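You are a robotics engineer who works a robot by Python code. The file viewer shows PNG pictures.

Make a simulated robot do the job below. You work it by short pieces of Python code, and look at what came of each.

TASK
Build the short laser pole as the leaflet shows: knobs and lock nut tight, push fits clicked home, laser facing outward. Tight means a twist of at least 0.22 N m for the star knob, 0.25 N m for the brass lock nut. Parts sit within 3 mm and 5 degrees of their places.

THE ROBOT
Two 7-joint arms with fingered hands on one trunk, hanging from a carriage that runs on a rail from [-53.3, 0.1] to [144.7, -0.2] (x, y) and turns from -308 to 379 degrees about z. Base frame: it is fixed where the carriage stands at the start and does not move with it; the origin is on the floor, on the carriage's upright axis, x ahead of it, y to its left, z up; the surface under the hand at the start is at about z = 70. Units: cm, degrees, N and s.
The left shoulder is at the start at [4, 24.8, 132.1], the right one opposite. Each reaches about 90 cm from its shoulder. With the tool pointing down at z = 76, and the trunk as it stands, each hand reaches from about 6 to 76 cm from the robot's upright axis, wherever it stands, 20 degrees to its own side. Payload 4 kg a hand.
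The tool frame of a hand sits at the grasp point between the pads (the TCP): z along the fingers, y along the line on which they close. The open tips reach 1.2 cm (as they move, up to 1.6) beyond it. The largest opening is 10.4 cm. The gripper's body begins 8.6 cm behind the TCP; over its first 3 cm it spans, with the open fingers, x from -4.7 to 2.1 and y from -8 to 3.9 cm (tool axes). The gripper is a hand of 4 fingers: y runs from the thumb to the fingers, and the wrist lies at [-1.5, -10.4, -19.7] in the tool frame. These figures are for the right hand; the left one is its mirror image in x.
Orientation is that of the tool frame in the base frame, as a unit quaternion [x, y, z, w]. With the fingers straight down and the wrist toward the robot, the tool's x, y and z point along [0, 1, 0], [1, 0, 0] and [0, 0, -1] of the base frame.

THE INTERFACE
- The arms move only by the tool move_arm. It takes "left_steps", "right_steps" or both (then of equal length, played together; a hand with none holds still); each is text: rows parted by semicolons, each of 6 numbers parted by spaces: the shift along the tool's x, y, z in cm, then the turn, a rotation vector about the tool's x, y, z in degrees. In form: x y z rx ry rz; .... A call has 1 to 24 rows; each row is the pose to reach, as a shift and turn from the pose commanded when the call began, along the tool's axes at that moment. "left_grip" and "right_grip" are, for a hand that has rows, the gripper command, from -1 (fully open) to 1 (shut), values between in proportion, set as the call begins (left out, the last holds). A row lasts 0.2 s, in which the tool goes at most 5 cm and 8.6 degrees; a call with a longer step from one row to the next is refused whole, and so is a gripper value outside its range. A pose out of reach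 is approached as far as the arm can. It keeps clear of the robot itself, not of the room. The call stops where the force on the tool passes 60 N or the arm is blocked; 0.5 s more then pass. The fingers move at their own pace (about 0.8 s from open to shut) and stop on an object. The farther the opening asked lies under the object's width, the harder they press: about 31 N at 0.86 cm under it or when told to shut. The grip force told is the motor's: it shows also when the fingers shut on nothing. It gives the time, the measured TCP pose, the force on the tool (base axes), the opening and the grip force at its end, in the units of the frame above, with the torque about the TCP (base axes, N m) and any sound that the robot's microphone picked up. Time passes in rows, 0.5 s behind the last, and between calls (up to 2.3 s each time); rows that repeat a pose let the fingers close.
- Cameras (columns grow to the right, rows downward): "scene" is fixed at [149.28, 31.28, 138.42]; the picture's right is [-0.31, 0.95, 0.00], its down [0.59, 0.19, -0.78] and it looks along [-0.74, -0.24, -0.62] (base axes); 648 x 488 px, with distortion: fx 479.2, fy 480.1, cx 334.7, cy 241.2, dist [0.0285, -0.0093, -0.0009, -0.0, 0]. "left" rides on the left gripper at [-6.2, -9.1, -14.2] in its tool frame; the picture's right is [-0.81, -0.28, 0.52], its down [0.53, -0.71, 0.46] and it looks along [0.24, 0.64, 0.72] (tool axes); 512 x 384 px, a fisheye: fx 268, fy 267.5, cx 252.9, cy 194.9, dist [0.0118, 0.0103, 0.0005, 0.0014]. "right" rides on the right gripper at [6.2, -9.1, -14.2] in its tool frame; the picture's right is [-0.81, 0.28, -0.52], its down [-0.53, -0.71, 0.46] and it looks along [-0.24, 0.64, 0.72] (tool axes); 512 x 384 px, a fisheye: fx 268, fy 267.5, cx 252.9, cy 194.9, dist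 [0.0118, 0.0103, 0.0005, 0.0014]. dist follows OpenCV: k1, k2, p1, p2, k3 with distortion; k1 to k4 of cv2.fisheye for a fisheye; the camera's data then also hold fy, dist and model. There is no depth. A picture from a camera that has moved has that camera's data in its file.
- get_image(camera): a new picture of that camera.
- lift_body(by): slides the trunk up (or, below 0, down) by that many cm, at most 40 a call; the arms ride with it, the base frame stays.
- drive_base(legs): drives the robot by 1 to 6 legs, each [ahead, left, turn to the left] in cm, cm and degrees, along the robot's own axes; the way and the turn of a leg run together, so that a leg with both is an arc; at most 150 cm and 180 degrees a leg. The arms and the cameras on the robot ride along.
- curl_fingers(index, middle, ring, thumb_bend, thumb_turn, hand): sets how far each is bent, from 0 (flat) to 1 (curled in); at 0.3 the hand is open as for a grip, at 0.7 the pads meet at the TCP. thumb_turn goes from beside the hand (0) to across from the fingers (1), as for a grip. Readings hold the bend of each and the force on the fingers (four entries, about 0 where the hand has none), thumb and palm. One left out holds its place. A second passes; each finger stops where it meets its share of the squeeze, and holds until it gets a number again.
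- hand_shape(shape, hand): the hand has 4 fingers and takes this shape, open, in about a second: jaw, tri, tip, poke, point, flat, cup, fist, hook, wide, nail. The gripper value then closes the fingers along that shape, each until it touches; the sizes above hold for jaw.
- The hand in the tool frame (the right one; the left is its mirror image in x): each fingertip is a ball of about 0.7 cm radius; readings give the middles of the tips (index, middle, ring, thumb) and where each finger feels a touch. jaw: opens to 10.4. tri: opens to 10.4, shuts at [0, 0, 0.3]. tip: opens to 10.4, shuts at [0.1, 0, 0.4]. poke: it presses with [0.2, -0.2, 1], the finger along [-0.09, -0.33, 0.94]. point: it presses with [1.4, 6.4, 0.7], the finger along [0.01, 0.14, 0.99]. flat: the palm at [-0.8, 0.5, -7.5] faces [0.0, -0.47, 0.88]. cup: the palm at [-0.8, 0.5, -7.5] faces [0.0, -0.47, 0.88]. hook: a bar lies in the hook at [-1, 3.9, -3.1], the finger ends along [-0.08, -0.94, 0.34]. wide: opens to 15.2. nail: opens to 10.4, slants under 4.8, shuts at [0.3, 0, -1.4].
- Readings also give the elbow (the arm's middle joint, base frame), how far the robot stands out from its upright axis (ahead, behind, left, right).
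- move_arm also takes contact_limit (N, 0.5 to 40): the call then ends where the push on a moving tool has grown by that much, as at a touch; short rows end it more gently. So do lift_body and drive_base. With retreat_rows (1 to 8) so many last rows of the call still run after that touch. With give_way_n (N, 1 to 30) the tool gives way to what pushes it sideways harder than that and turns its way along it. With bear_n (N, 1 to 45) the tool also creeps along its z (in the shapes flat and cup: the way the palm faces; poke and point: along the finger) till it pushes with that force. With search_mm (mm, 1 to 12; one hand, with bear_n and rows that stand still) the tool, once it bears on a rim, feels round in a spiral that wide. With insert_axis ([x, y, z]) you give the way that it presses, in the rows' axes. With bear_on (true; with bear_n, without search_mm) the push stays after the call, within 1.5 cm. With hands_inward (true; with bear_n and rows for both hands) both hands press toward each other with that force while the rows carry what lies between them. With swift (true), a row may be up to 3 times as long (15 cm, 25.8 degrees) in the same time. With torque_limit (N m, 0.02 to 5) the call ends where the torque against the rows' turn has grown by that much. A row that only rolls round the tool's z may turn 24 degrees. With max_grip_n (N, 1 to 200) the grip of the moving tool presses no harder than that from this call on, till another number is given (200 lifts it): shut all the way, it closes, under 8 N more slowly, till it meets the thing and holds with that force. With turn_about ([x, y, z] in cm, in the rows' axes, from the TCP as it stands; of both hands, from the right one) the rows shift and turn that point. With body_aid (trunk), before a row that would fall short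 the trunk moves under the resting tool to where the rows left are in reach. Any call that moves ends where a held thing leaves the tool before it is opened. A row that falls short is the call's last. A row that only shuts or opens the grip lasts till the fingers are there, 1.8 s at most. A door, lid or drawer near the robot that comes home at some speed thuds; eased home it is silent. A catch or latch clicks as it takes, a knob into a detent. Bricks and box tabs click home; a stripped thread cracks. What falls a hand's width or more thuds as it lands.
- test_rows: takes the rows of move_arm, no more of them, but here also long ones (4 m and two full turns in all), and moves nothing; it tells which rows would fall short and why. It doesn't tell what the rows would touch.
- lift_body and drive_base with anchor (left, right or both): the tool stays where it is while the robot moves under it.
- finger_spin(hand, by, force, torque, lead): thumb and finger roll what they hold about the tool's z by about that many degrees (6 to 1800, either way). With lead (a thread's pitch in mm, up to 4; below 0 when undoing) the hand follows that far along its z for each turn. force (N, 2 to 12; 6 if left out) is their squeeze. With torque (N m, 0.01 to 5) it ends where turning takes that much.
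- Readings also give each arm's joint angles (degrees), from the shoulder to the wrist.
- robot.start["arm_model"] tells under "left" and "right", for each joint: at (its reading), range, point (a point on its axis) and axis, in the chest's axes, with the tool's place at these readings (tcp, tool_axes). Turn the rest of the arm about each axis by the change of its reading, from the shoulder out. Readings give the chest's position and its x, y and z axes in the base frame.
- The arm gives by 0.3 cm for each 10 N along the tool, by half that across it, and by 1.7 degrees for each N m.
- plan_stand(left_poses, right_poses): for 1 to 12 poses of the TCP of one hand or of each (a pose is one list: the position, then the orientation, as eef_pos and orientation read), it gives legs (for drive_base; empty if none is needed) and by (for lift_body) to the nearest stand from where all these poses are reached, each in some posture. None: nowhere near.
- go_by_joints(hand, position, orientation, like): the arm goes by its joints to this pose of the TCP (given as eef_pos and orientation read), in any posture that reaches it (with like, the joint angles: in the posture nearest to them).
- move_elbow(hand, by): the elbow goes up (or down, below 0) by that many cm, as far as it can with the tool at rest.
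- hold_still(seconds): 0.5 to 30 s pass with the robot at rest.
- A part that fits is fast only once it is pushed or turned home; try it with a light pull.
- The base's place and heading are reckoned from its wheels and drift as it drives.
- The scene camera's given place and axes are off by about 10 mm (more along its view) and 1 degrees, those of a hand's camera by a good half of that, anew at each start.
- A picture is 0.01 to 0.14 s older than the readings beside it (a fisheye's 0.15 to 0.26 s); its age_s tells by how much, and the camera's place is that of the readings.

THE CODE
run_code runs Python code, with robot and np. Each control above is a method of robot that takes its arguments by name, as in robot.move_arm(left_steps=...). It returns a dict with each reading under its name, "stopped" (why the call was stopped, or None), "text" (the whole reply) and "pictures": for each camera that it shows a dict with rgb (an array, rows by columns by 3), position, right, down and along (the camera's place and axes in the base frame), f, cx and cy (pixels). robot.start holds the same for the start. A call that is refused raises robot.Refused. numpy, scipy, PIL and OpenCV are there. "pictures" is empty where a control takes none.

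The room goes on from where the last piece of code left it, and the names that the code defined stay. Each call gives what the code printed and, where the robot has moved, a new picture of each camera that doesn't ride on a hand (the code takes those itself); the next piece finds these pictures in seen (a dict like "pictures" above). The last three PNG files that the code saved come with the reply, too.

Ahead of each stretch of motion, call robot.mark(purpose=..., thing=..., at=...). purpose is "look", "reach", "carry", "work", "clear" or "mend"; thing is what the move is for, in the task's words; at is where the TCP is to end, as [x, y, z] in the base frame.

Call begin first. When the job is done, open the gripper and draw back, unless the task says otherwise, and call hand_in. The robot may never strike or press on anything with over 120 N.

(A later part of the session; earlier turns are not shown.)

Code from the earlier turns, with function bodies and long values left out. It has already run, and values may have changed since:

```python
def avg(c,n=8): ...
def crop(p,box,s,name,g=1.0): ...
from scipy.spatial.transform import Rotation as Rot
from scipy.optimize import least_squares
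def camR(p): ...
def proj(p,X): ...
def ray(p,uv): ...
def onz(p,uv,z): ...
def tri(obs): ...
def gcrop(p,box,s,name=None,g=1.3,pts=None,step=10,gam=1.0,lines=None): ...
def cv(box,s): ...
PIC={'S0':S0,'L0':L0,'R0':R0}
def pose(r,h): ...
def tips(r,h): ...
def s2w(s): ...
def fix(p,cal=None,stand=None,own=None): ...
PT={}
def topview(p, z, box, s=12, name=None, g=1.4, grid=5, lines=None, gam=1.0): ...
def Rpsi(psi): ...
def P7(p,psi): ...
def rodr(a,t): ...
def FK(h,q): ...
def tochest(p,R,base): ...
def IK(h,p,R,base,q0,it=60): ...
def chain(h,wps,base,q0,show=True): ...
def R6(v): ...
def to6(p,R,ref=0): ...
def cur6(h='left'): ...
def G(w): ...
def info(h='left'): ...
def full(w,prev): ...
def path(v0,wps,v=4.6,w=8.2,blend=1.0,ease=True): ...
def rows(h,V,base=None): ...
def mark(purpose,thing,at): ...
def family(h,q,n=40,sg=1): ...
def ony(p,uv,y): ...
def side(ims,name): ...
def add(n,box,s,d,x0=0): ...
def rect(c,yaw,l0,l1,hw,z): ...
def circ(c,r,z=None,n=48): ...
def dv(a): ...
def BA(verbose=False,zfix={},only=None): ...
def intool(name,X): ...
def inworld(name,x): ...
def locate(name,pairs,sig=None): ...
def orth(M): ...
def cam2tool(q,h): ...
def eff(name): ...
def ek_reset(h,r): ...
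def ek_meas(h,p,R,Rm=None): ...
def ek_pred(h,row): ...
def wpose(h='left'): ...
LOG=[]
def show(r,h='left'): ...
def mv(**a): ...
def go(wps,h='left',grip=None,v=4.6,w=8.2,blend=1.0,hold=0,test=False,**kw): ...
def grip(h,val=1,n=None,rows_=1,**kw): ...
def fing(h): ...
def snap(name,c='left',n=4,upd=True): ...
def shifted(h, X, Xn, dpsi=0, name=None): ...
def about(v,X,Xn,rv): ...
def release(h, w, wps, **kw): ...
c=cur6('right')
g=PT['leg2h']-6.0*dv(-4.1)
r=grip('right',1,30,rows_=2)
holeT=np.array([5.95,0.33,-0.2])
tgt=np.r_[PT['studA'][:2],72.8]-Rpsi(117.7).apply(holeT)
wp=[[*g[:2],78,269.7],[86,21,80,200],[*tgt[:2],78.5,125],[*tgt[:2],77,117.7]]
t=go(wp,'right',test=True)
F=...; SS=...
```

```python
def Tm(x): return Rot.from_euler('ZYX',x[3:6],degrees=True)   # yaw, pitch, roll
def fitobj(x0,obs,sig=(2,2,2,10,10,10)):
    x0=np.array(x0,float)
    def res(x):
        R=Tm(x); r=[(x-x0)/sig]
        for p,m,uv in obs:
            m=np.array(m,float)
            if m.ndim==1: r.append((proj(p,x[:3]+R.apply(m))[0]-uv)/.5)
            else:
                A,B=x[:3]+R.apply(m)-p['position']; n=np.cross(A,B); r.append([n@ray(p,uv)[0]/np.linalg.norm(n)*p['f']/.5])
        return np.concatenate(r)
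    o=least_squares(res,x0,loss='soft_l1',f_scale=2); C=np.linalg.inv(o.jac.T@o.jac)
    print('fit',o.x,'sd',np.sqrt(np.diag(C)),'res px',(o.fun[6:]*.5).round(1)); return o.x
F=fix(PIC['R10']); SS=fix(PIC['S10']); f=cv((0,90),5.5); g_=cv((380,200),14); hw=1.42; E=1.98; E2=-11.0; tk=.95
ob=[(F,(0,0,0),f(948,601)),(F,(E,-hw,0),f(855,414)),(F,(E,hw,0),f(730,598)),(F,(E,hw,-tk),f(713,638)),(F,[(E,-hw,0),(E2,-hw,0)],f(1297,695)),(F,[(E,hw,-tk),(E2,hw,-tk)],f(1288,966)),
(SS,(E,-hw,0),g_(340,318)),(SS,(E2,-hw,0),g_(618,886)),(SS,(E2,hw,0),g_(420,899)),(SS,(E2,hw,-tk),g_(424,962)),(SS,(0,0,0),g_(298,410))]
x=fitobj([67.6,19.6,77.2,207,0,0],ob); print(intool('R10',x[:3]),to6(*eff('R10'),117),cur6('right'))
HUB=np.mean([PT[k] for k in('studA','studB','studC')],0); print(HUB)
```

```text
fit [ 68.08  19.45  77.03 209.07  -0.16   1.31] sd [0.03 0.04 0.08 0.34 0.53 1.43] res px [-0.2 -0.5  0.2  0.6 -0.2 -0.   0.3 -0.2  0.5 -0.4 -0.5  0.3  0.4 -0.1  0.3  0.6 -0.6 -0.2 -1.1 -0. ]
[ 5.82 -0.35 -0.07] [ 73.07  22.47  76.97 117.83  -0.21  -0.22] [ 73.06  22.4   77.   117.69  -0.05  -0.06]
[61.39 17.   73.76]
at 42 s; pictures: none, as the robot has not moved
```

```python
a=shifted('right',x[:3],[67.58,19.76,75.3],204.0-x[3],'R10'); b=a.copy(); b[2]-=1.4
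mark('carry','leg',b-[0,0,1,0,0,0])
r=go([a,b],'right',v=.6,w=2.5,blend=.3,hold=1,contact_limit=4); fing('right')
F=snap('R11','right'); SS=snap('S11','scene',8)
side([gcrop(F,(40,110,270,300),3.6,None,g=1.8,step=20),gcrop(SS,(380,215,450,285),10,None,g=1.8,pts=proj(SS,PT['studA']))],'a.png')
```

```text
t 43.8 stop: None | est [ 72.81  22.28  73.87 112.63  -0.03  -0.05] meas [ 72.84  22.34  73.85 112.78   0.11   0.02] F [0.3, -0.5, 1.2] T [-0.06, 0.1, 0.05] w 1.86 gf 30.3
   tips [[0.81, 1.8, 0.37], [-1.24, 1.84, 0.39], [-2.81, 1.33, -0.1], [-0.16, -1.85, 0.29]] ff [16.5, 8.3, 2.1, 0.0, 27.2, 0.0] touch [[0.8, 1.45, 0.44], [-1.07, 1.3, 0.39], [-3.0, 1.22, 0.56], [-0.07, -1.43, 0.27]]
at 44 s; pictures: scene, a.png
```

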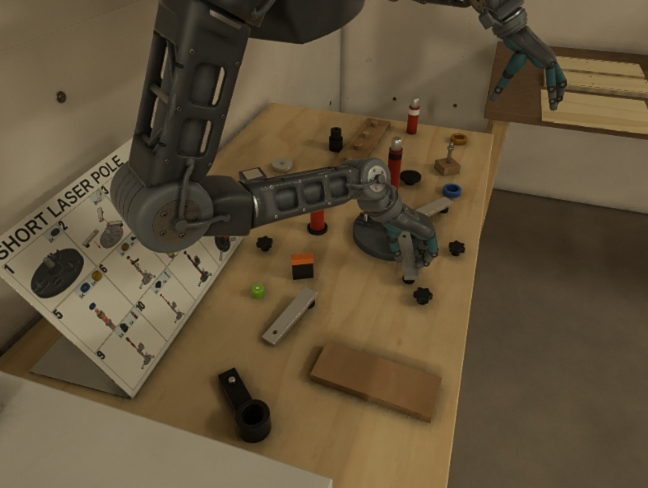

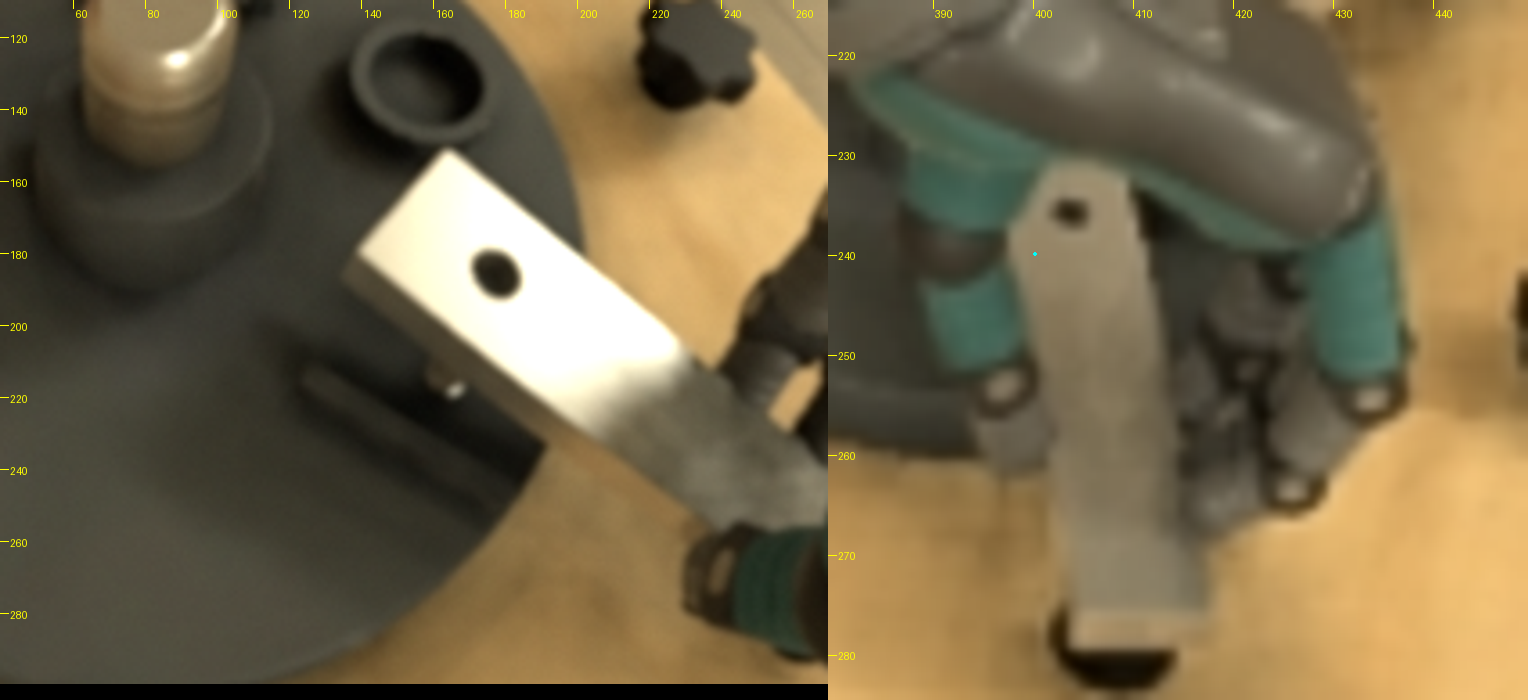

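```python
f=cv((40,110),3.6); g_=cv((380,215),10); G2=lambda x,y:g_(x-828,y)
F=locate('R11',[('socket',f(419,81))])
ob=[(F,(0,0,0),f(497,274)),(F,(E,-hw,0),f(447,148)),(F,(E,hw,0),f(357,251)),(F,(E,hw,-tk),f(340,279)),(F,[(E,-hw,0),(E2,-hw,0)],f(680,338)),(F,[(E,hw,0),(E2,hw,0)],f(585,429)),
(SS,(E2,-hw,0),G2(1211,611)),(SS,(E2,hw,0),G2(1072,609)),(SS,(E2,hw,-tk),G2(1071,649)),(SS,(0,0,0),G2(1070,213))]
x=fitobj([67.4,20.2,74.7,198,-8,0],ob); print(intool('R11',x[:3]),to6(*eff('R11'),117),cur6('right'))
print('hole bottom',x[:3]+Tm(x).apply([0,0,-tk]))
```

```text
own [-0.07  0.1   0.05  0.2   0.14 -0.02] res [0.2]
fit [ 67.26  20.35  74.76 199.95  -6.58   3.24] sd [0.04 0.05 0.09 0.4  0.62 1.08] res px [ 0.1 -0.4  0.3  0.   0.1  0.1 -0.2 -0.  -0.2 -0.3  0.7  0.1  0.3  0.1 -0.4 -0.8 -0.1  0. ]
[ 5.94  0.24 -0.74] [ 72.83  22.43  74.03 112.64   0.29   0.02] [ 72.83  22.28  73.89 112.63  -0.01  -0.06]
hole bottom [67.18 20.27 73.82]
at 44 s; pictures: none, as the robot has not moved
```

```python
def align(h,name,x,m,Xn,Rn):
    # hand pose that takes the object's point m to Xn with object orientation Rn
    p,R=eff(name); c=cur6(h); X=x[:3]+Tm(x).apply(m); D=Rn*Tm(x).inv()
    pn=np.array(Xn)+D.apply(p-X); return to6(c[:3]+pn-p,D*R6(c),c[3])
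Rn=Rot.from_euler('ZYX',[204,0,1.5],degrees=True)
a=align('right','R11',x,[0,0,-tk],[67.58,19.76,73.95],Rn); print(a)
mark('mend','leg',a)
r=go([a],'right',v=.5,w=3,hold=1); fing('right')
F=snap('R12','right'); SS=snap('S12','scene',8)
def legl(x): return [x[:3]+Tm(x).apply(rect([0,0],0,E2,E,hw,0)),x[:3]+Tm(x).apply(circ([0,0,0],.45))]
xp=np.r_[67.58,19.76,73.95+tk,204,0,1.5]
side([gcrop(F,(40,110,270,300),3.6,None,g=1.3,step=20,lines=[proj(F,l) for l in legl(xp)],pts=proj(F,PT['socket'])),gcrop(SS,(380,215,450,285),10,None,g=1.8,pts=proj(SS,PT['studA']),lines=[proj(SS,l) for l in legl(xp)])],'a.png')
```

```text
[ 73.02  22.11  74.71 116.58   4.25  -5.36]
t 45.1 stop: None | est [ 73.02  22.14  74.69 116.61   4.24  -5.34] meas [ 73.    22.25  74.58 116.81   4.17  -5.14] F [-1.4, -0.3, -0.4] T [-0.02, 0.05, 0.0] w 1.82 gf 29.8
   tips [[0.65, 1.84, 0.35], [-1.28, 1.67, 0.36], [-2.81, 1.36, -0.09], [0.08, -1.75, 0.25]] ff [17.5, 7.2, 1.8, 0.0, 25.8, 0.0] touch [[0.74, 1.49, 0.33], [-1.19, 1.31, 0.43], [-2.72, 1.06, 0.52], [0.01, -1.41, 0.26]]
at 45 s; pictures: scene, a.png
```

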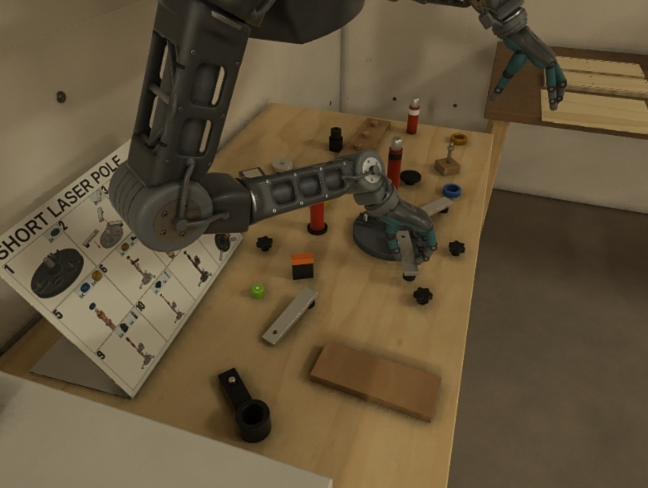

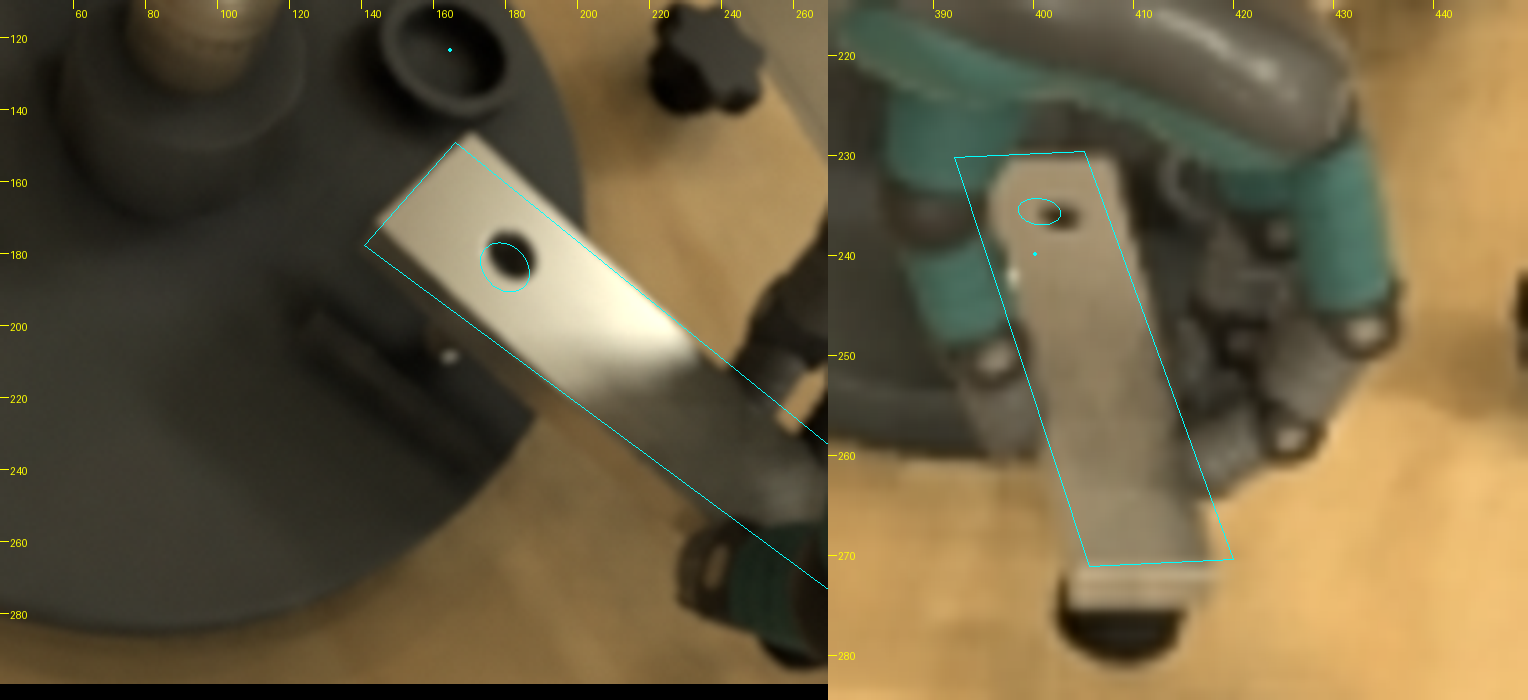

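```python
F=locate('R12',[('socket',f(448,56))])
gcrop(F,(130,135,260,265),7,'a.png',g=2.2,gam=.7)
ob=[(F,(0,0,0),f(513,255)),(F,(E,-hw,0),f(473,130)),(F,(E,hw,0),f(374,220)),(F,[(E,-hw,0),(E2,-hw,0)],f(690,330)),(F,[(E,hw,0),(E2,hw,0)],f(580,389)),
(SS,(E2,-hw,0),G2(1221,571)),(SS,(E2,hw,0),G2(1070,573)),(SS,(E2,hw,-tk),G2(1070,609)),(SS,(0,0,0),G2(1058,217))]
x=fitobj([67.4,20.2,74.7,198,0,0],ob); print(intool('R12',x[:3]),to6(*eff('R12'),117),cur6('right'))
print('hole bottom',x[:3]+Tm(x).apply([0,0,-tk]))
```

```text
own [-0.07  0.    0.02  0.04  0.09  0.1 ] res [0.1]
fit [ 67.3   20.23  74.84 200.25  -0.84   1.7 ] sd [0.04 0.07 0.11 0.5  0.65 1.36] res px [ 0.  -0.7  0.1 -0.   0.8  0.1 -0.6 -3.2  0.2 -0.2  0.8 -0.4  0.1 -0.4  0.5 -0.7]
[ 5.89  0.72 -0.78] [ 72.93  22.28  74.71 116.84   4.25  -5.16] [ 73.02  22.16  74.69 116.62   4.23  -5.33]
hole bottom [67.3  20.19 73.89]
at 45 s; pictures: a.png
```

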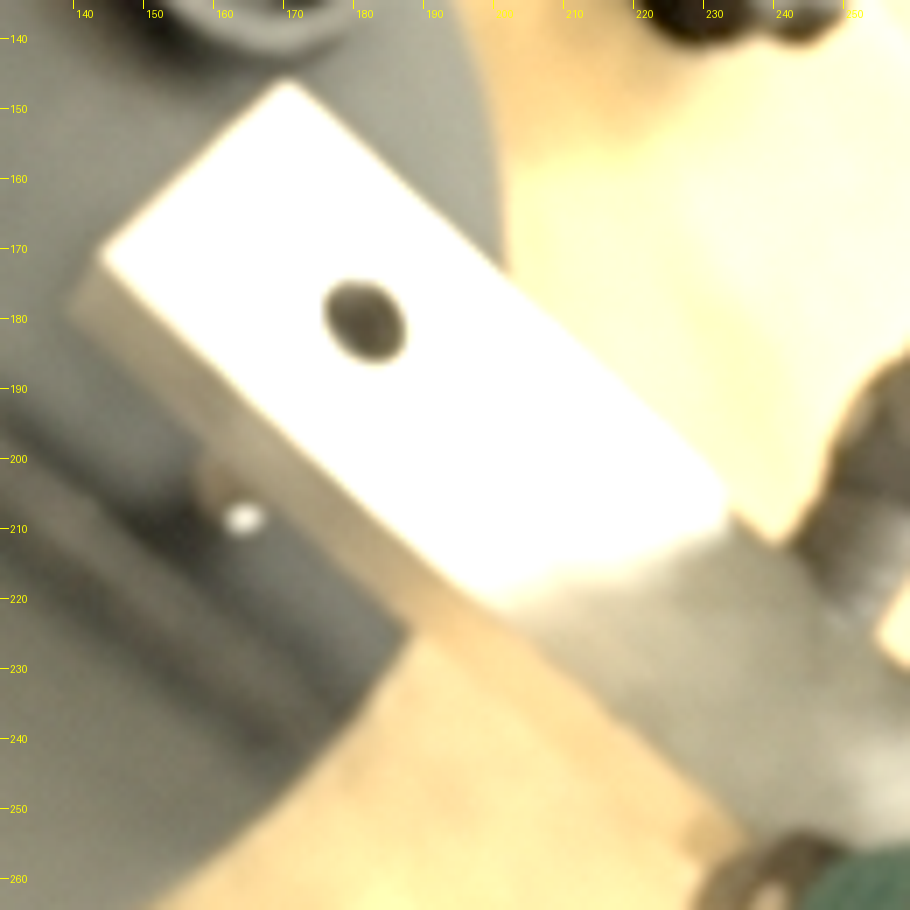

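```python
c=cur6('right'); a=about(c,c[:3],c[:3]+[.1,-.05,-.05],[0,0,5.5])
mark('mend','leg',a)
r=go([a],'right',v=.5,w=2,hold=1); fing('right')
F=snap('R13','right'); SS=snap('S13','scene',8)
side([gcrop(F,(40,110,270,300),3.6,None,g=1.3,step=20,lines=[proj(F,l) for l in legl(xp)],pts=proj(F,PT['socket'])),gcrop(SS,(380,215,450,285),10,None,g=1.8,pts=proj(SS,PT['studA']),lines=[proj(SS,l) for l in legl(xp)])],'a.png')
```

```text
t 46.2 stop: None | est [ 73.11  22.1   74.64 122.16   4.74  -4.89] meas [ 73.08  22.07  74.67 122.52   4.86  -4.8 ] F [0.4, 0.4, -0.3] T [-0.04, 0.04, -0.03] w 1.83 gf 30.1
   tips [[0.78, 1.84, 0.45], [-1.11, 1.79, 0.46], [-2.79, 1.36, -0.14], [0.13, -1.9, 0.32]] ff [17.6, 8.2, 2.4, 0.1, 27.4, 0.0] touch [[0.88, 1.45, 0.43], [-1.09, 1.25, 0.37], [-2.92, 1.07, 0.45], [0.06, -1.47, 0.33]]
at 46 s; pictures: scene, a.png
```

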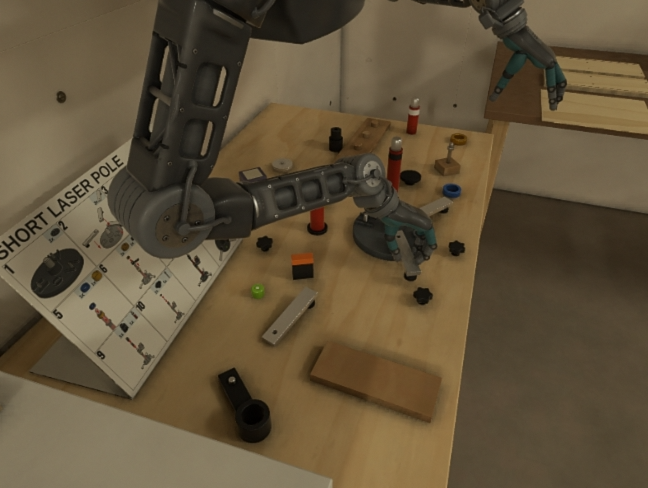

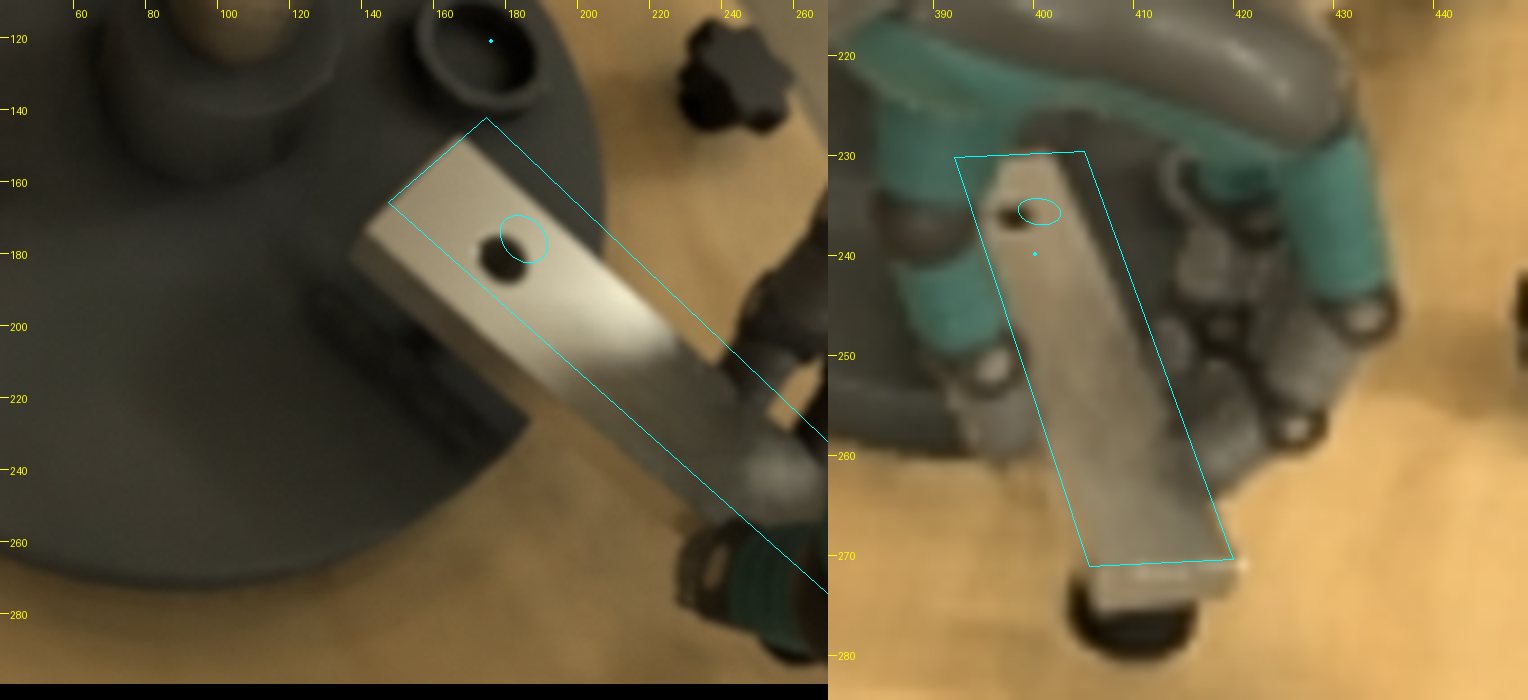

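```python
F=locate('R13',[('socket',f(476,51))])
ob=[(F,(0,0,0),f(503,259)),(F,(E,-hw,0),f(461,134)),(F,(E,hw,0),f(365,229)),(F,(E,hw,-tk),f(348,260)),(F,[(E,-hw,0),(E2,-hw,0)],f(672,327)),(F,[(E,hw,0),(E2,hw,0)],f(560,391)),
(SS,(E2,-hw,0),G2(1244,565)),(SS,(E2,hw,0),G2(1098,575)),(SS,(E2,hw,-tk),G2(1098,612)),(SS,(0,0,0),G2(1016,217)),(SS,(E,-hw,0),G2(1055,152))]
x=fitobj([67.8,19.3,74.7,208,0,0],ob); print(intool('R13',x[:3]),to6(*eff('R13'),117),cur6('right'))
print('hole bottom',x[:3]+Tm(x).apply([0,0,-tk]))
print([(r['t'],r['right_torque'],r['right_ft_force']) for r in LOG[-9:]])
```

```text
own [-0.08  0.2   0.1   0.4   0.23 -0.11] res [0.39]
fit [ 67.75  19.52  75.03 207.06  -1.3    3.25] sd [0.04 0.06 0.09 0.43 0.57 1.19] res px [ 0.6  0.2 -0.1  0.3  0.4 -0.  -0.7 -0.6 -0.2 -1.7  0.3 -0.2  0.8 -0.3  0.  -0.4  1.1 -0.8  1.2 -0.5]
[ 5.94  0.36 -0.98] [ 73.03  22.43  74.76 122.11   5.23  -4.8 ] [ 73.12  22.1   74.64 122.17   4.75  -4.91]
hole bottom [67.76 19.46 74.09]
[(30.1, [0.0, 0.0, 0.04], [1.1, -0.6, 1.3]), (31.3, [0.02, 0.01, 0.01], [0.1, -0.7, 0.1]), (34.5, [-0.01, 0.0, 0.0], [-0.5, 0.1, 0.5]), (35.2, [0.0, 0.0, 0.04], [-0.2, -0.2, 0.8]), (37.1, [-0.01, 0.01, -0.01], [0.2, 0.2, 1.0]), (42.0, [0.03, 0.04, 0.04], [0.9, 0.3, -1.4]), (43.8, [-0.06, 0.1, 0.05], [0.3, -0.5, 1.2]), (45.1, [-0.02, 0.05, 0.0], [-1.4, -0.3, -0.4]), (46.2, [-0.04, 0.04, -0.03], [0.4, 0.4, -0.3])]
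at 46 s; pictures: none, as the robot has not moved
```

```python
def hublines(H=None,hy=None):
    H=HUB if H is None else H; hy=24.05 if hy is None else hy
    sk=H+6.27*dv(hy+60)
    return [circ(H,9.0,71.85),circ(H,2.0,73.9),circ(H,1.05,73.9),circ(sk,1.25,72.4),circ(sk,1.6,72.4)]+[rect(H+1.7*s*dv(hy+120*i+90),hy+120*i,4.85,8.65,.17,72.4) for i in range(3) for s in(-1,1)]+[circ(H+6.79*dv(hy+120*i),.4,71.85) for i in range(3)]
F=fix(PIC['R13']); F10=fix(PIC['R10'])
gcrop(F,(20,60,280,290),5,'a.png',g=1.8,gam=.7,step=20,lines=[proj(F,l) for l in hublines()],pts=proj(F,PT['knob1']))
gcrop(F10,(0,70,260,300),5,'b.png',g=1.5,gam=.7,step=20,lines=[proj(F10,l) for l in hublines()],pts=proj(F10,PT['knob1']))
d=np.abs(PIC['S13']['rgb']-PIC['S10']['rgb'])*4; side([gcrop({'rgb':d},(340,180,480,290),5),gcrop(SS,(340,180,480,290),5,g=1.8,lines=[proj(SS,l) for l in hublines()])],'c.png')
```

```text
at 46 s; pictures: a.png, b.png, c.png
```

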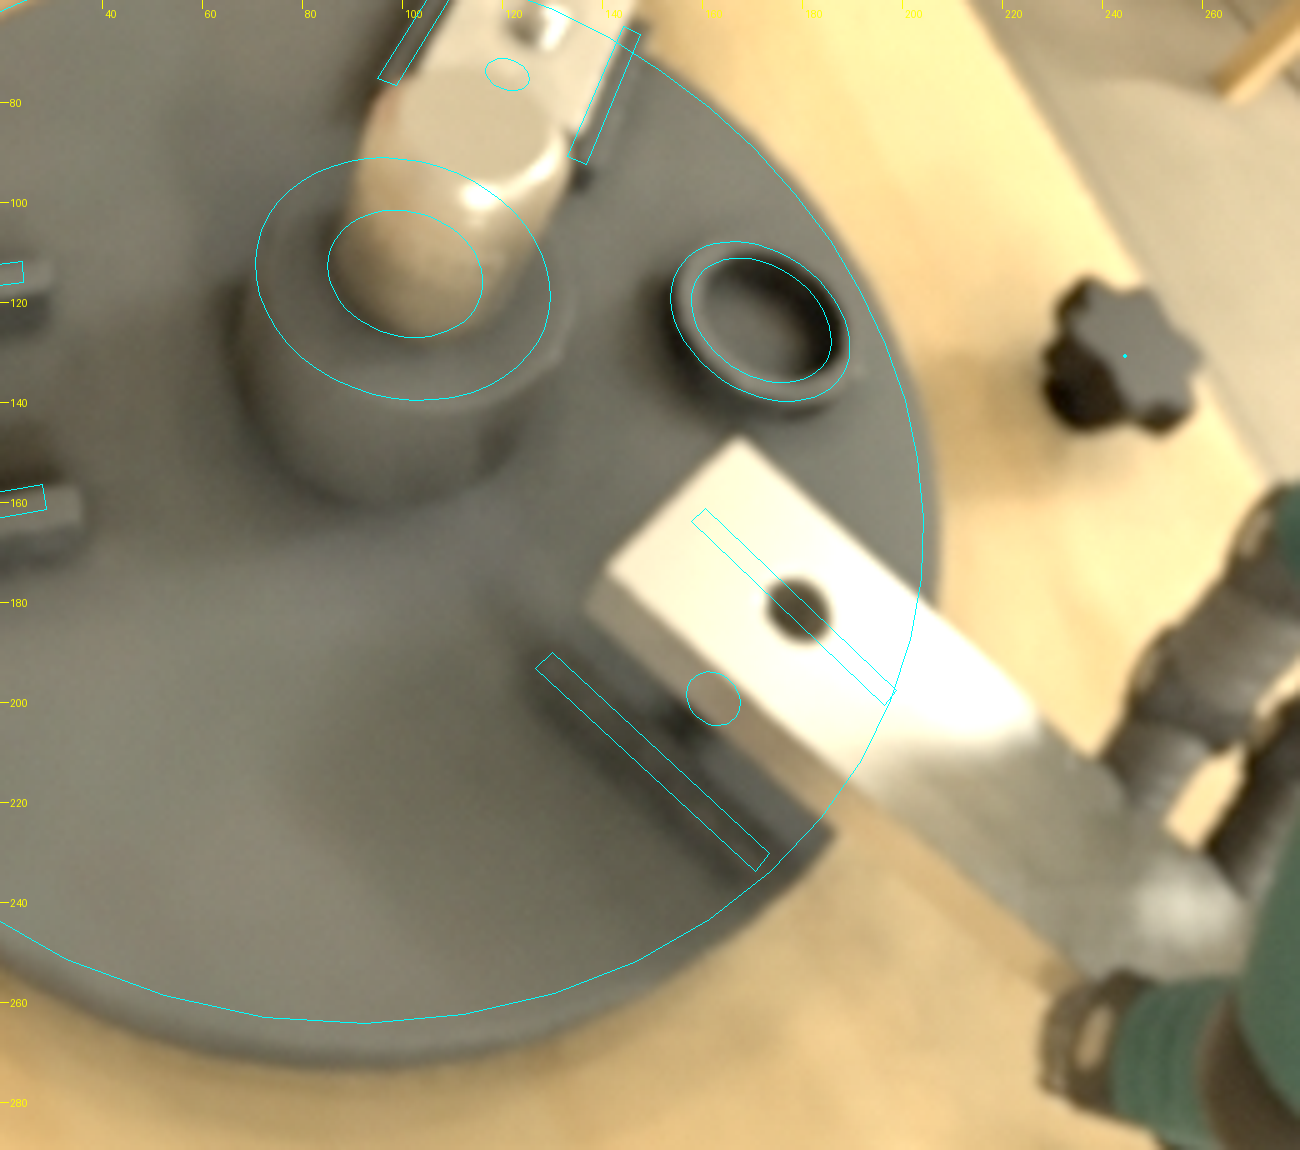

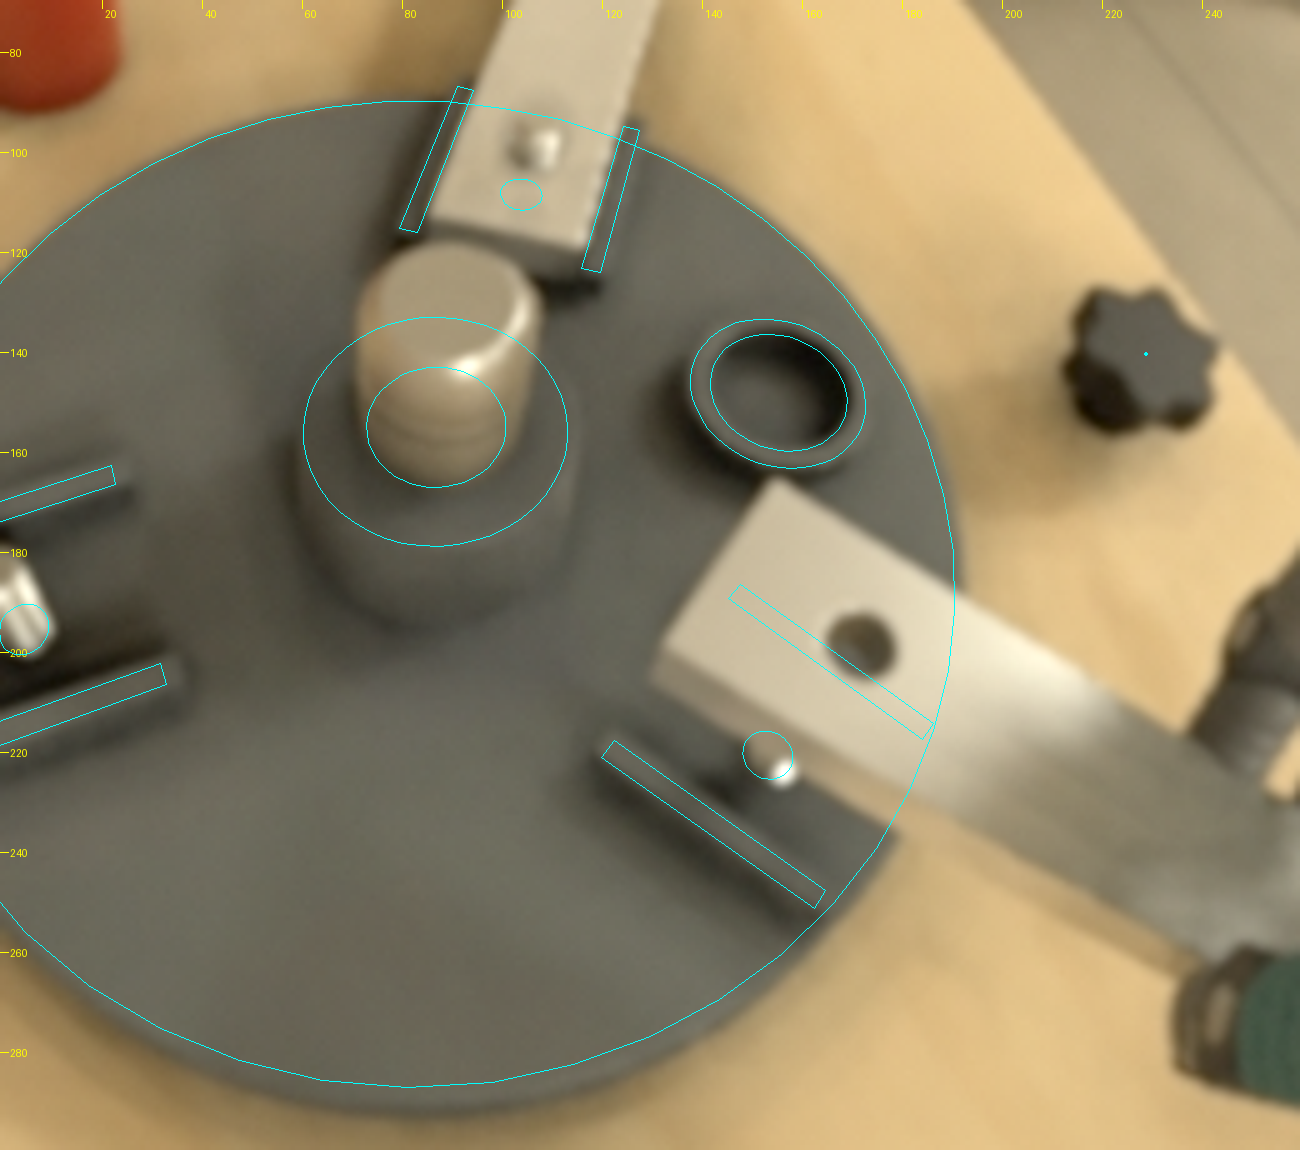

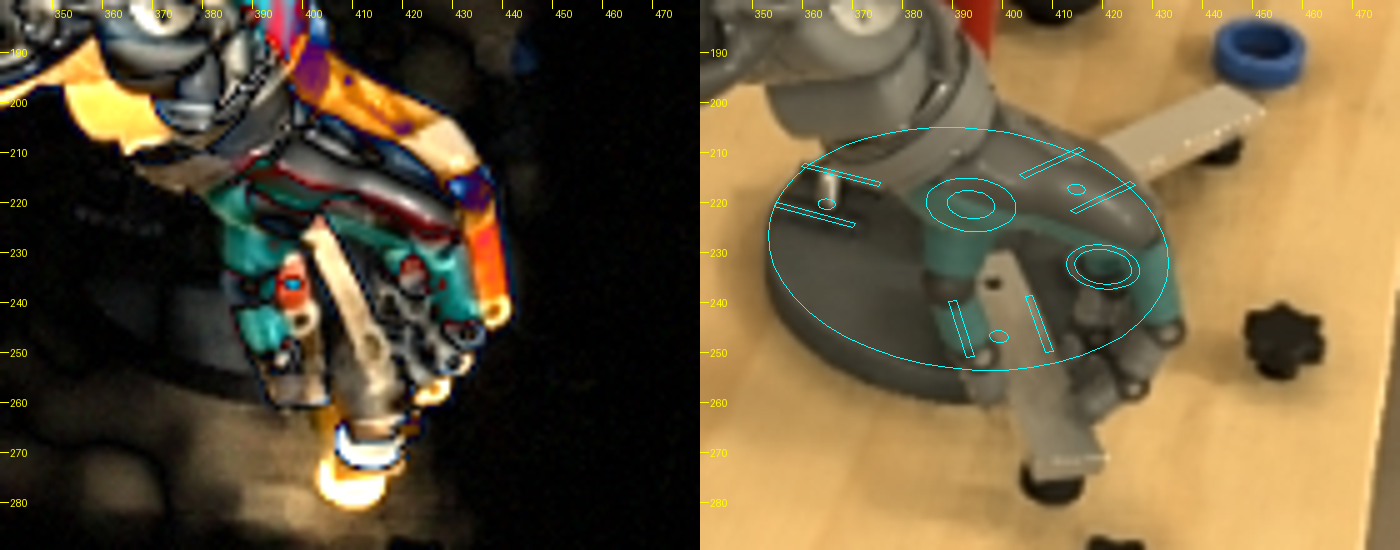

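```python
add('R10',(0,70),5,{'rB1':(130,472),'rB2':(178,666),'rA1':(605,745)})
add('R5',(0,90),5.5,{'rB2':(460,232),'rB1':(660,268),'rA1':(165,492)})
add('R13',(20,60),5,{'hubtop':(476,122),'socket':(760,322),'knob1':(1133,356),'rB1':(50,273),'rB2':(79,505)})
BA(only=['studA','hubtop','socket','knob1','rB1','rB2','rA1'])
F=fix(PIC['R13']); SS=fix(PIC['S13'])
ob=[(F if p['cam']=='right' else SS,m,uv) for p,m,uv in ob]
x=fitobj([67.8,19.3,74.7,208,0,0],ob); print(intool('R13',x[:3]),to6(*eff('R13'),117),cur6('right'))
print('hole bottom',x[:3]+Tm(x).apply([0,0,-tk]))
```

```text
hubtop [61.44 17.04 76.74] S0:0.5 L0:0.2 R0:0.4 R5:0.2 S5:0.0 R10:0.2 R13:0.1
studA [67.61 19.77 73.72] S0:0.3 L0:0.6 R0:1.0 R5:0.5
socket [62.04 23.21 72.32] S0:0.5 L0:1.0 R0:0.6 L2:0.3 R5:0.9 S5:0.4 R10:0.2 R13:1.3
knob1 [63.75 31.38 72.09] S0:0.3 L0:0.4 R0:0.4 R3:0.2 L2:0.4 R10:0.0 R13:0.4
vial [88.75 -3.96 71.82] S0:1.0 L0:0.6 R0:1.3 R3:0.8 R4:0.8
bd2 [105.27  32.5   71.76] R3:0.4 S0:1.2 R4:0.3
rB1 [59.24 12.62 72.43] R10:0.5 R5:0.1 R13:0.4
rB2 [62.59 12.29 72.31] R10:1.0 R5:0.1 R13:0.9
rA1 [66.4  17.37 72.41] R10:0.6 R5:0.6
{'scene': array([-0.57, -0.56,  1.88, -0.38,  0.4 , -0.31]), 'left': array([-0.14, -0.24,  1.59,  0.06, -0.17, -0.33]), 'right': array([ 0.22,  0.05,  0.34, -0.44,  0.29, -0.3 ])} {0: array([0., 0., 0.]), 1: array([0., 0., 0.]), 2: array([ 0.01,  0.17, -0.13])} cost 65
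{'L0': array([ 0.03,  0.  , -0.02, -0.02, -0.17,  0.01]), 'L2': array([-0.  , -0.  ,  0.02, -0.03,  0.01,  0.09]), 'R0': array([-0.03, -0.07,  0.05, -0.34,  0.12,  0.04]), 'R10': array([ 0.01, -0.02, -0.08, -0.12, -0.1 ,  0.17]), 'R13': array([-0.05,  0.06,  0.07,  0.17,  0.34, -0.26]), 'R3': array([ 0.03,  0.05,  0.02, -0.12,  0.19, -0.88]), 'R4': array([-0.03, -0.05,  0.01, -0.07,  0.  ,  0.14]), 'R5': array([ 0.04, -0.03, -0.03,  0.  , -0.08,  0.54])}
fit [ 67.66  19.47  74.91 207.09  -1.51   3.29] sd [0.04 0.05 0.09 0.42 0.57 1.19] res px [ 0.4  0.1 -0.3  0.3  0.5  0.1 -0.5 -0.5 -0.  -1.4  0.1 -0.1  0.7 -0.2 -0.1 -0.4  1.  -0.8  1.  -0.5]
[ 5.98  0.46 -0.91] [ 73.02  22.29  74.69 121.9    4.98  -4.71] [ 73.07  22.16  74.64 122.1    4.74  -4.91]
hole bottom [67.66 19.41 73.96]
at 46 s; pictures: none, as the robot has not moved
```

```python
c=cur6('right'); Rn=Rot.from_euler('ZYX',[204,0.5,1.5],degrees=True)
a=align('right','R13',x,[0,0,-tk],[67.60,19.77,74.15],Rn); a0=c.copy(); a0[2]+=.3; b=a.copy(); b[2]-=.9; print(c,a)
V=np.array([(a0+a)/2+[0,0,.05,0,0,0],a,a,a+(b-a)/3,a+(b-a)*2/3,b,b,b])
mark('mend','leg',b)
r=mv(right_steps=rows('right',V),contact_limit=4); show(r,'right')
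F=snap('R14','right'); SS=snap('S14','scene',8)
xp=np.r_[67.6,19.77,73.25+tk,204,0,1.5]
side([gcrop(F,(40,110,270,300),3.6,None,g=1.3,step=20,lines=[proj(F,l) for l in legl(xp)],pts=proj(F,PT['socket'])),gcrop(SS,(380,215,450,285),10,None,g=1.8,pts=proj(SS,PT['studA']),lines=[proj(SS,l) for l in legl(xp)])],'a.png')
```

```text
[ 73.07  22.16  74.64 122.1    4.74  -4.91] [ 73.14  22.19  75.04 118.93   6.91  -6.27]
t 48.3 stop: None | est [ 73.13  22.17  74.14 118.91   6.92  -6.26] meas [ 73.06  22.05  74.18 118.69   7.01  -6.15] F [-0.18, 0.67, -0.27] T [-0.02, 0.0, -0.02] w 1.83 gf 30.3
at 48 s; pictures: scene, a.png
```

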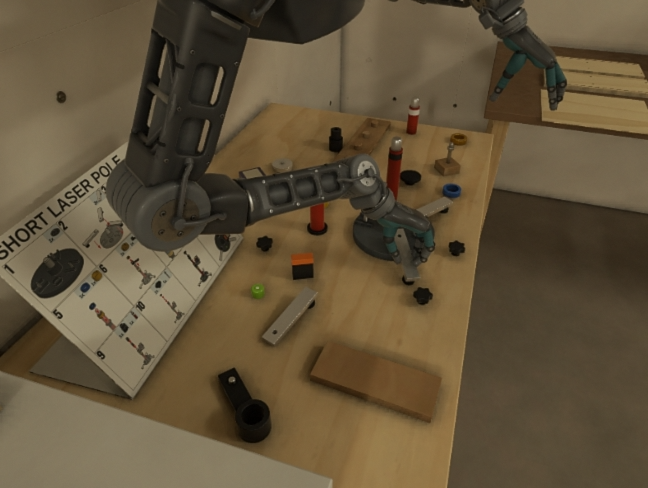

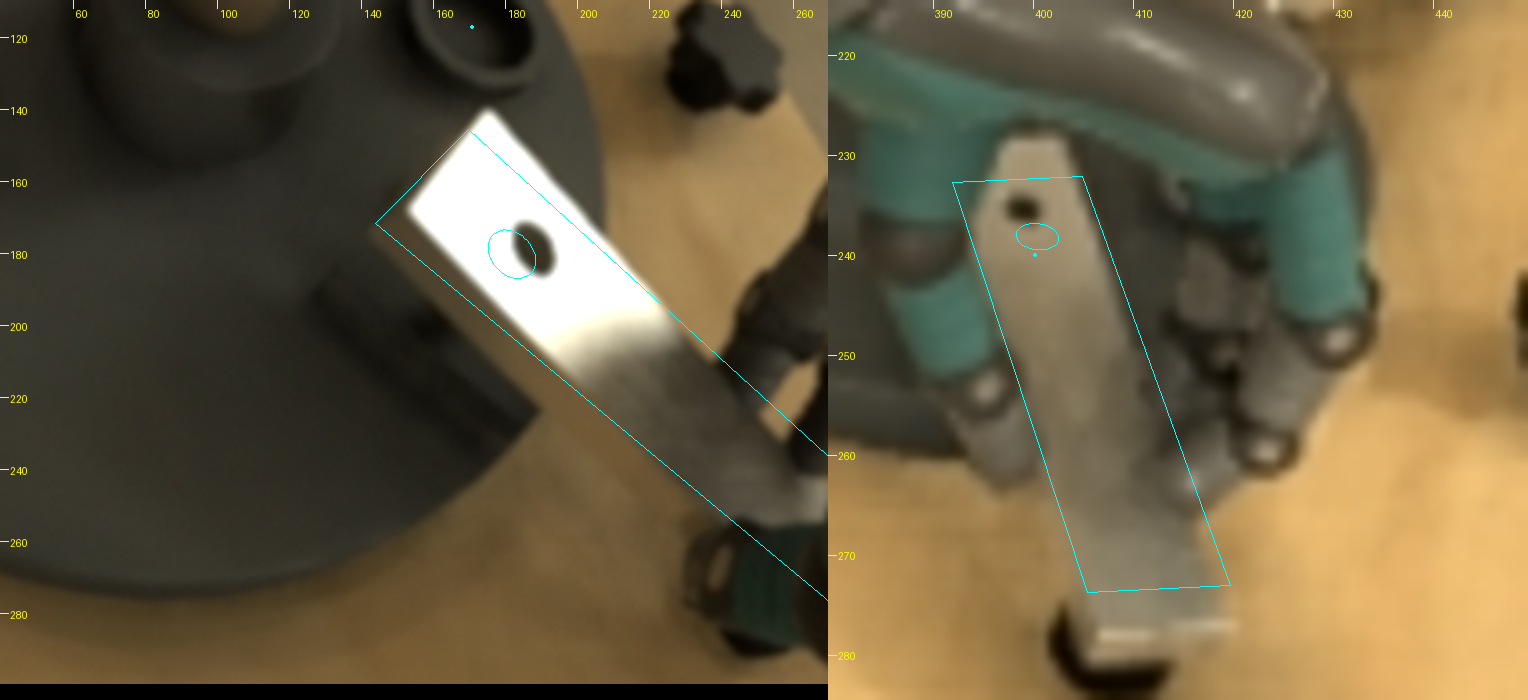

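```python
fing('right')
gcrop(fix(PIC['R14']),(20,60,280,290),5,'a.png',g=1.5,gam=.65,step=20,lines=[proj(fix(PIC['R14']),l) for l in hublines()],pts=proj(fix(PIC['R14']),np.array([PT[k] for k in('knob1','hubtop','rB1','rB2','rA1')])))
gcrop(SS,(385,220,430,290),16,'b.png',g=1.8,pts=proj(SS,PT['studA']))
ims=[]
for n in('R10','R11','R12'):
    Fn=fix(PIC[n]); u=proj(Fn,np.r_[PT['studA'][:2],71.85])[0].astype(int)
    ims.append(gcrop(Fn,(u[0]-24,u[1]-30,u[0]+24,u[1]+24),10,g=1.8,gam=.7,lines=[proj(Fn,circ(PT['studA'],.4,z)) for z in(71.85,73.7)]+[proj(Fn,l) for l in hublines()[5:7]]))
side(ims,'c.png')
```

```text
tips [[0.87, 1.8, 0.42], [-1.16, 1.62, 0.29], [-2.69, 0.98, -0.17], [0.01, -1.83, 0.32]] ff [17.4, 10.8, 0.0, 0.0, 26.1, 0.1] touch [[0.92, 1.51, 0.45], [-1.23, 1.29, 0.91], None, [0.01, -1.35, 0.34]]
at 48 s; pictures: a.png, b.png, c.png
```

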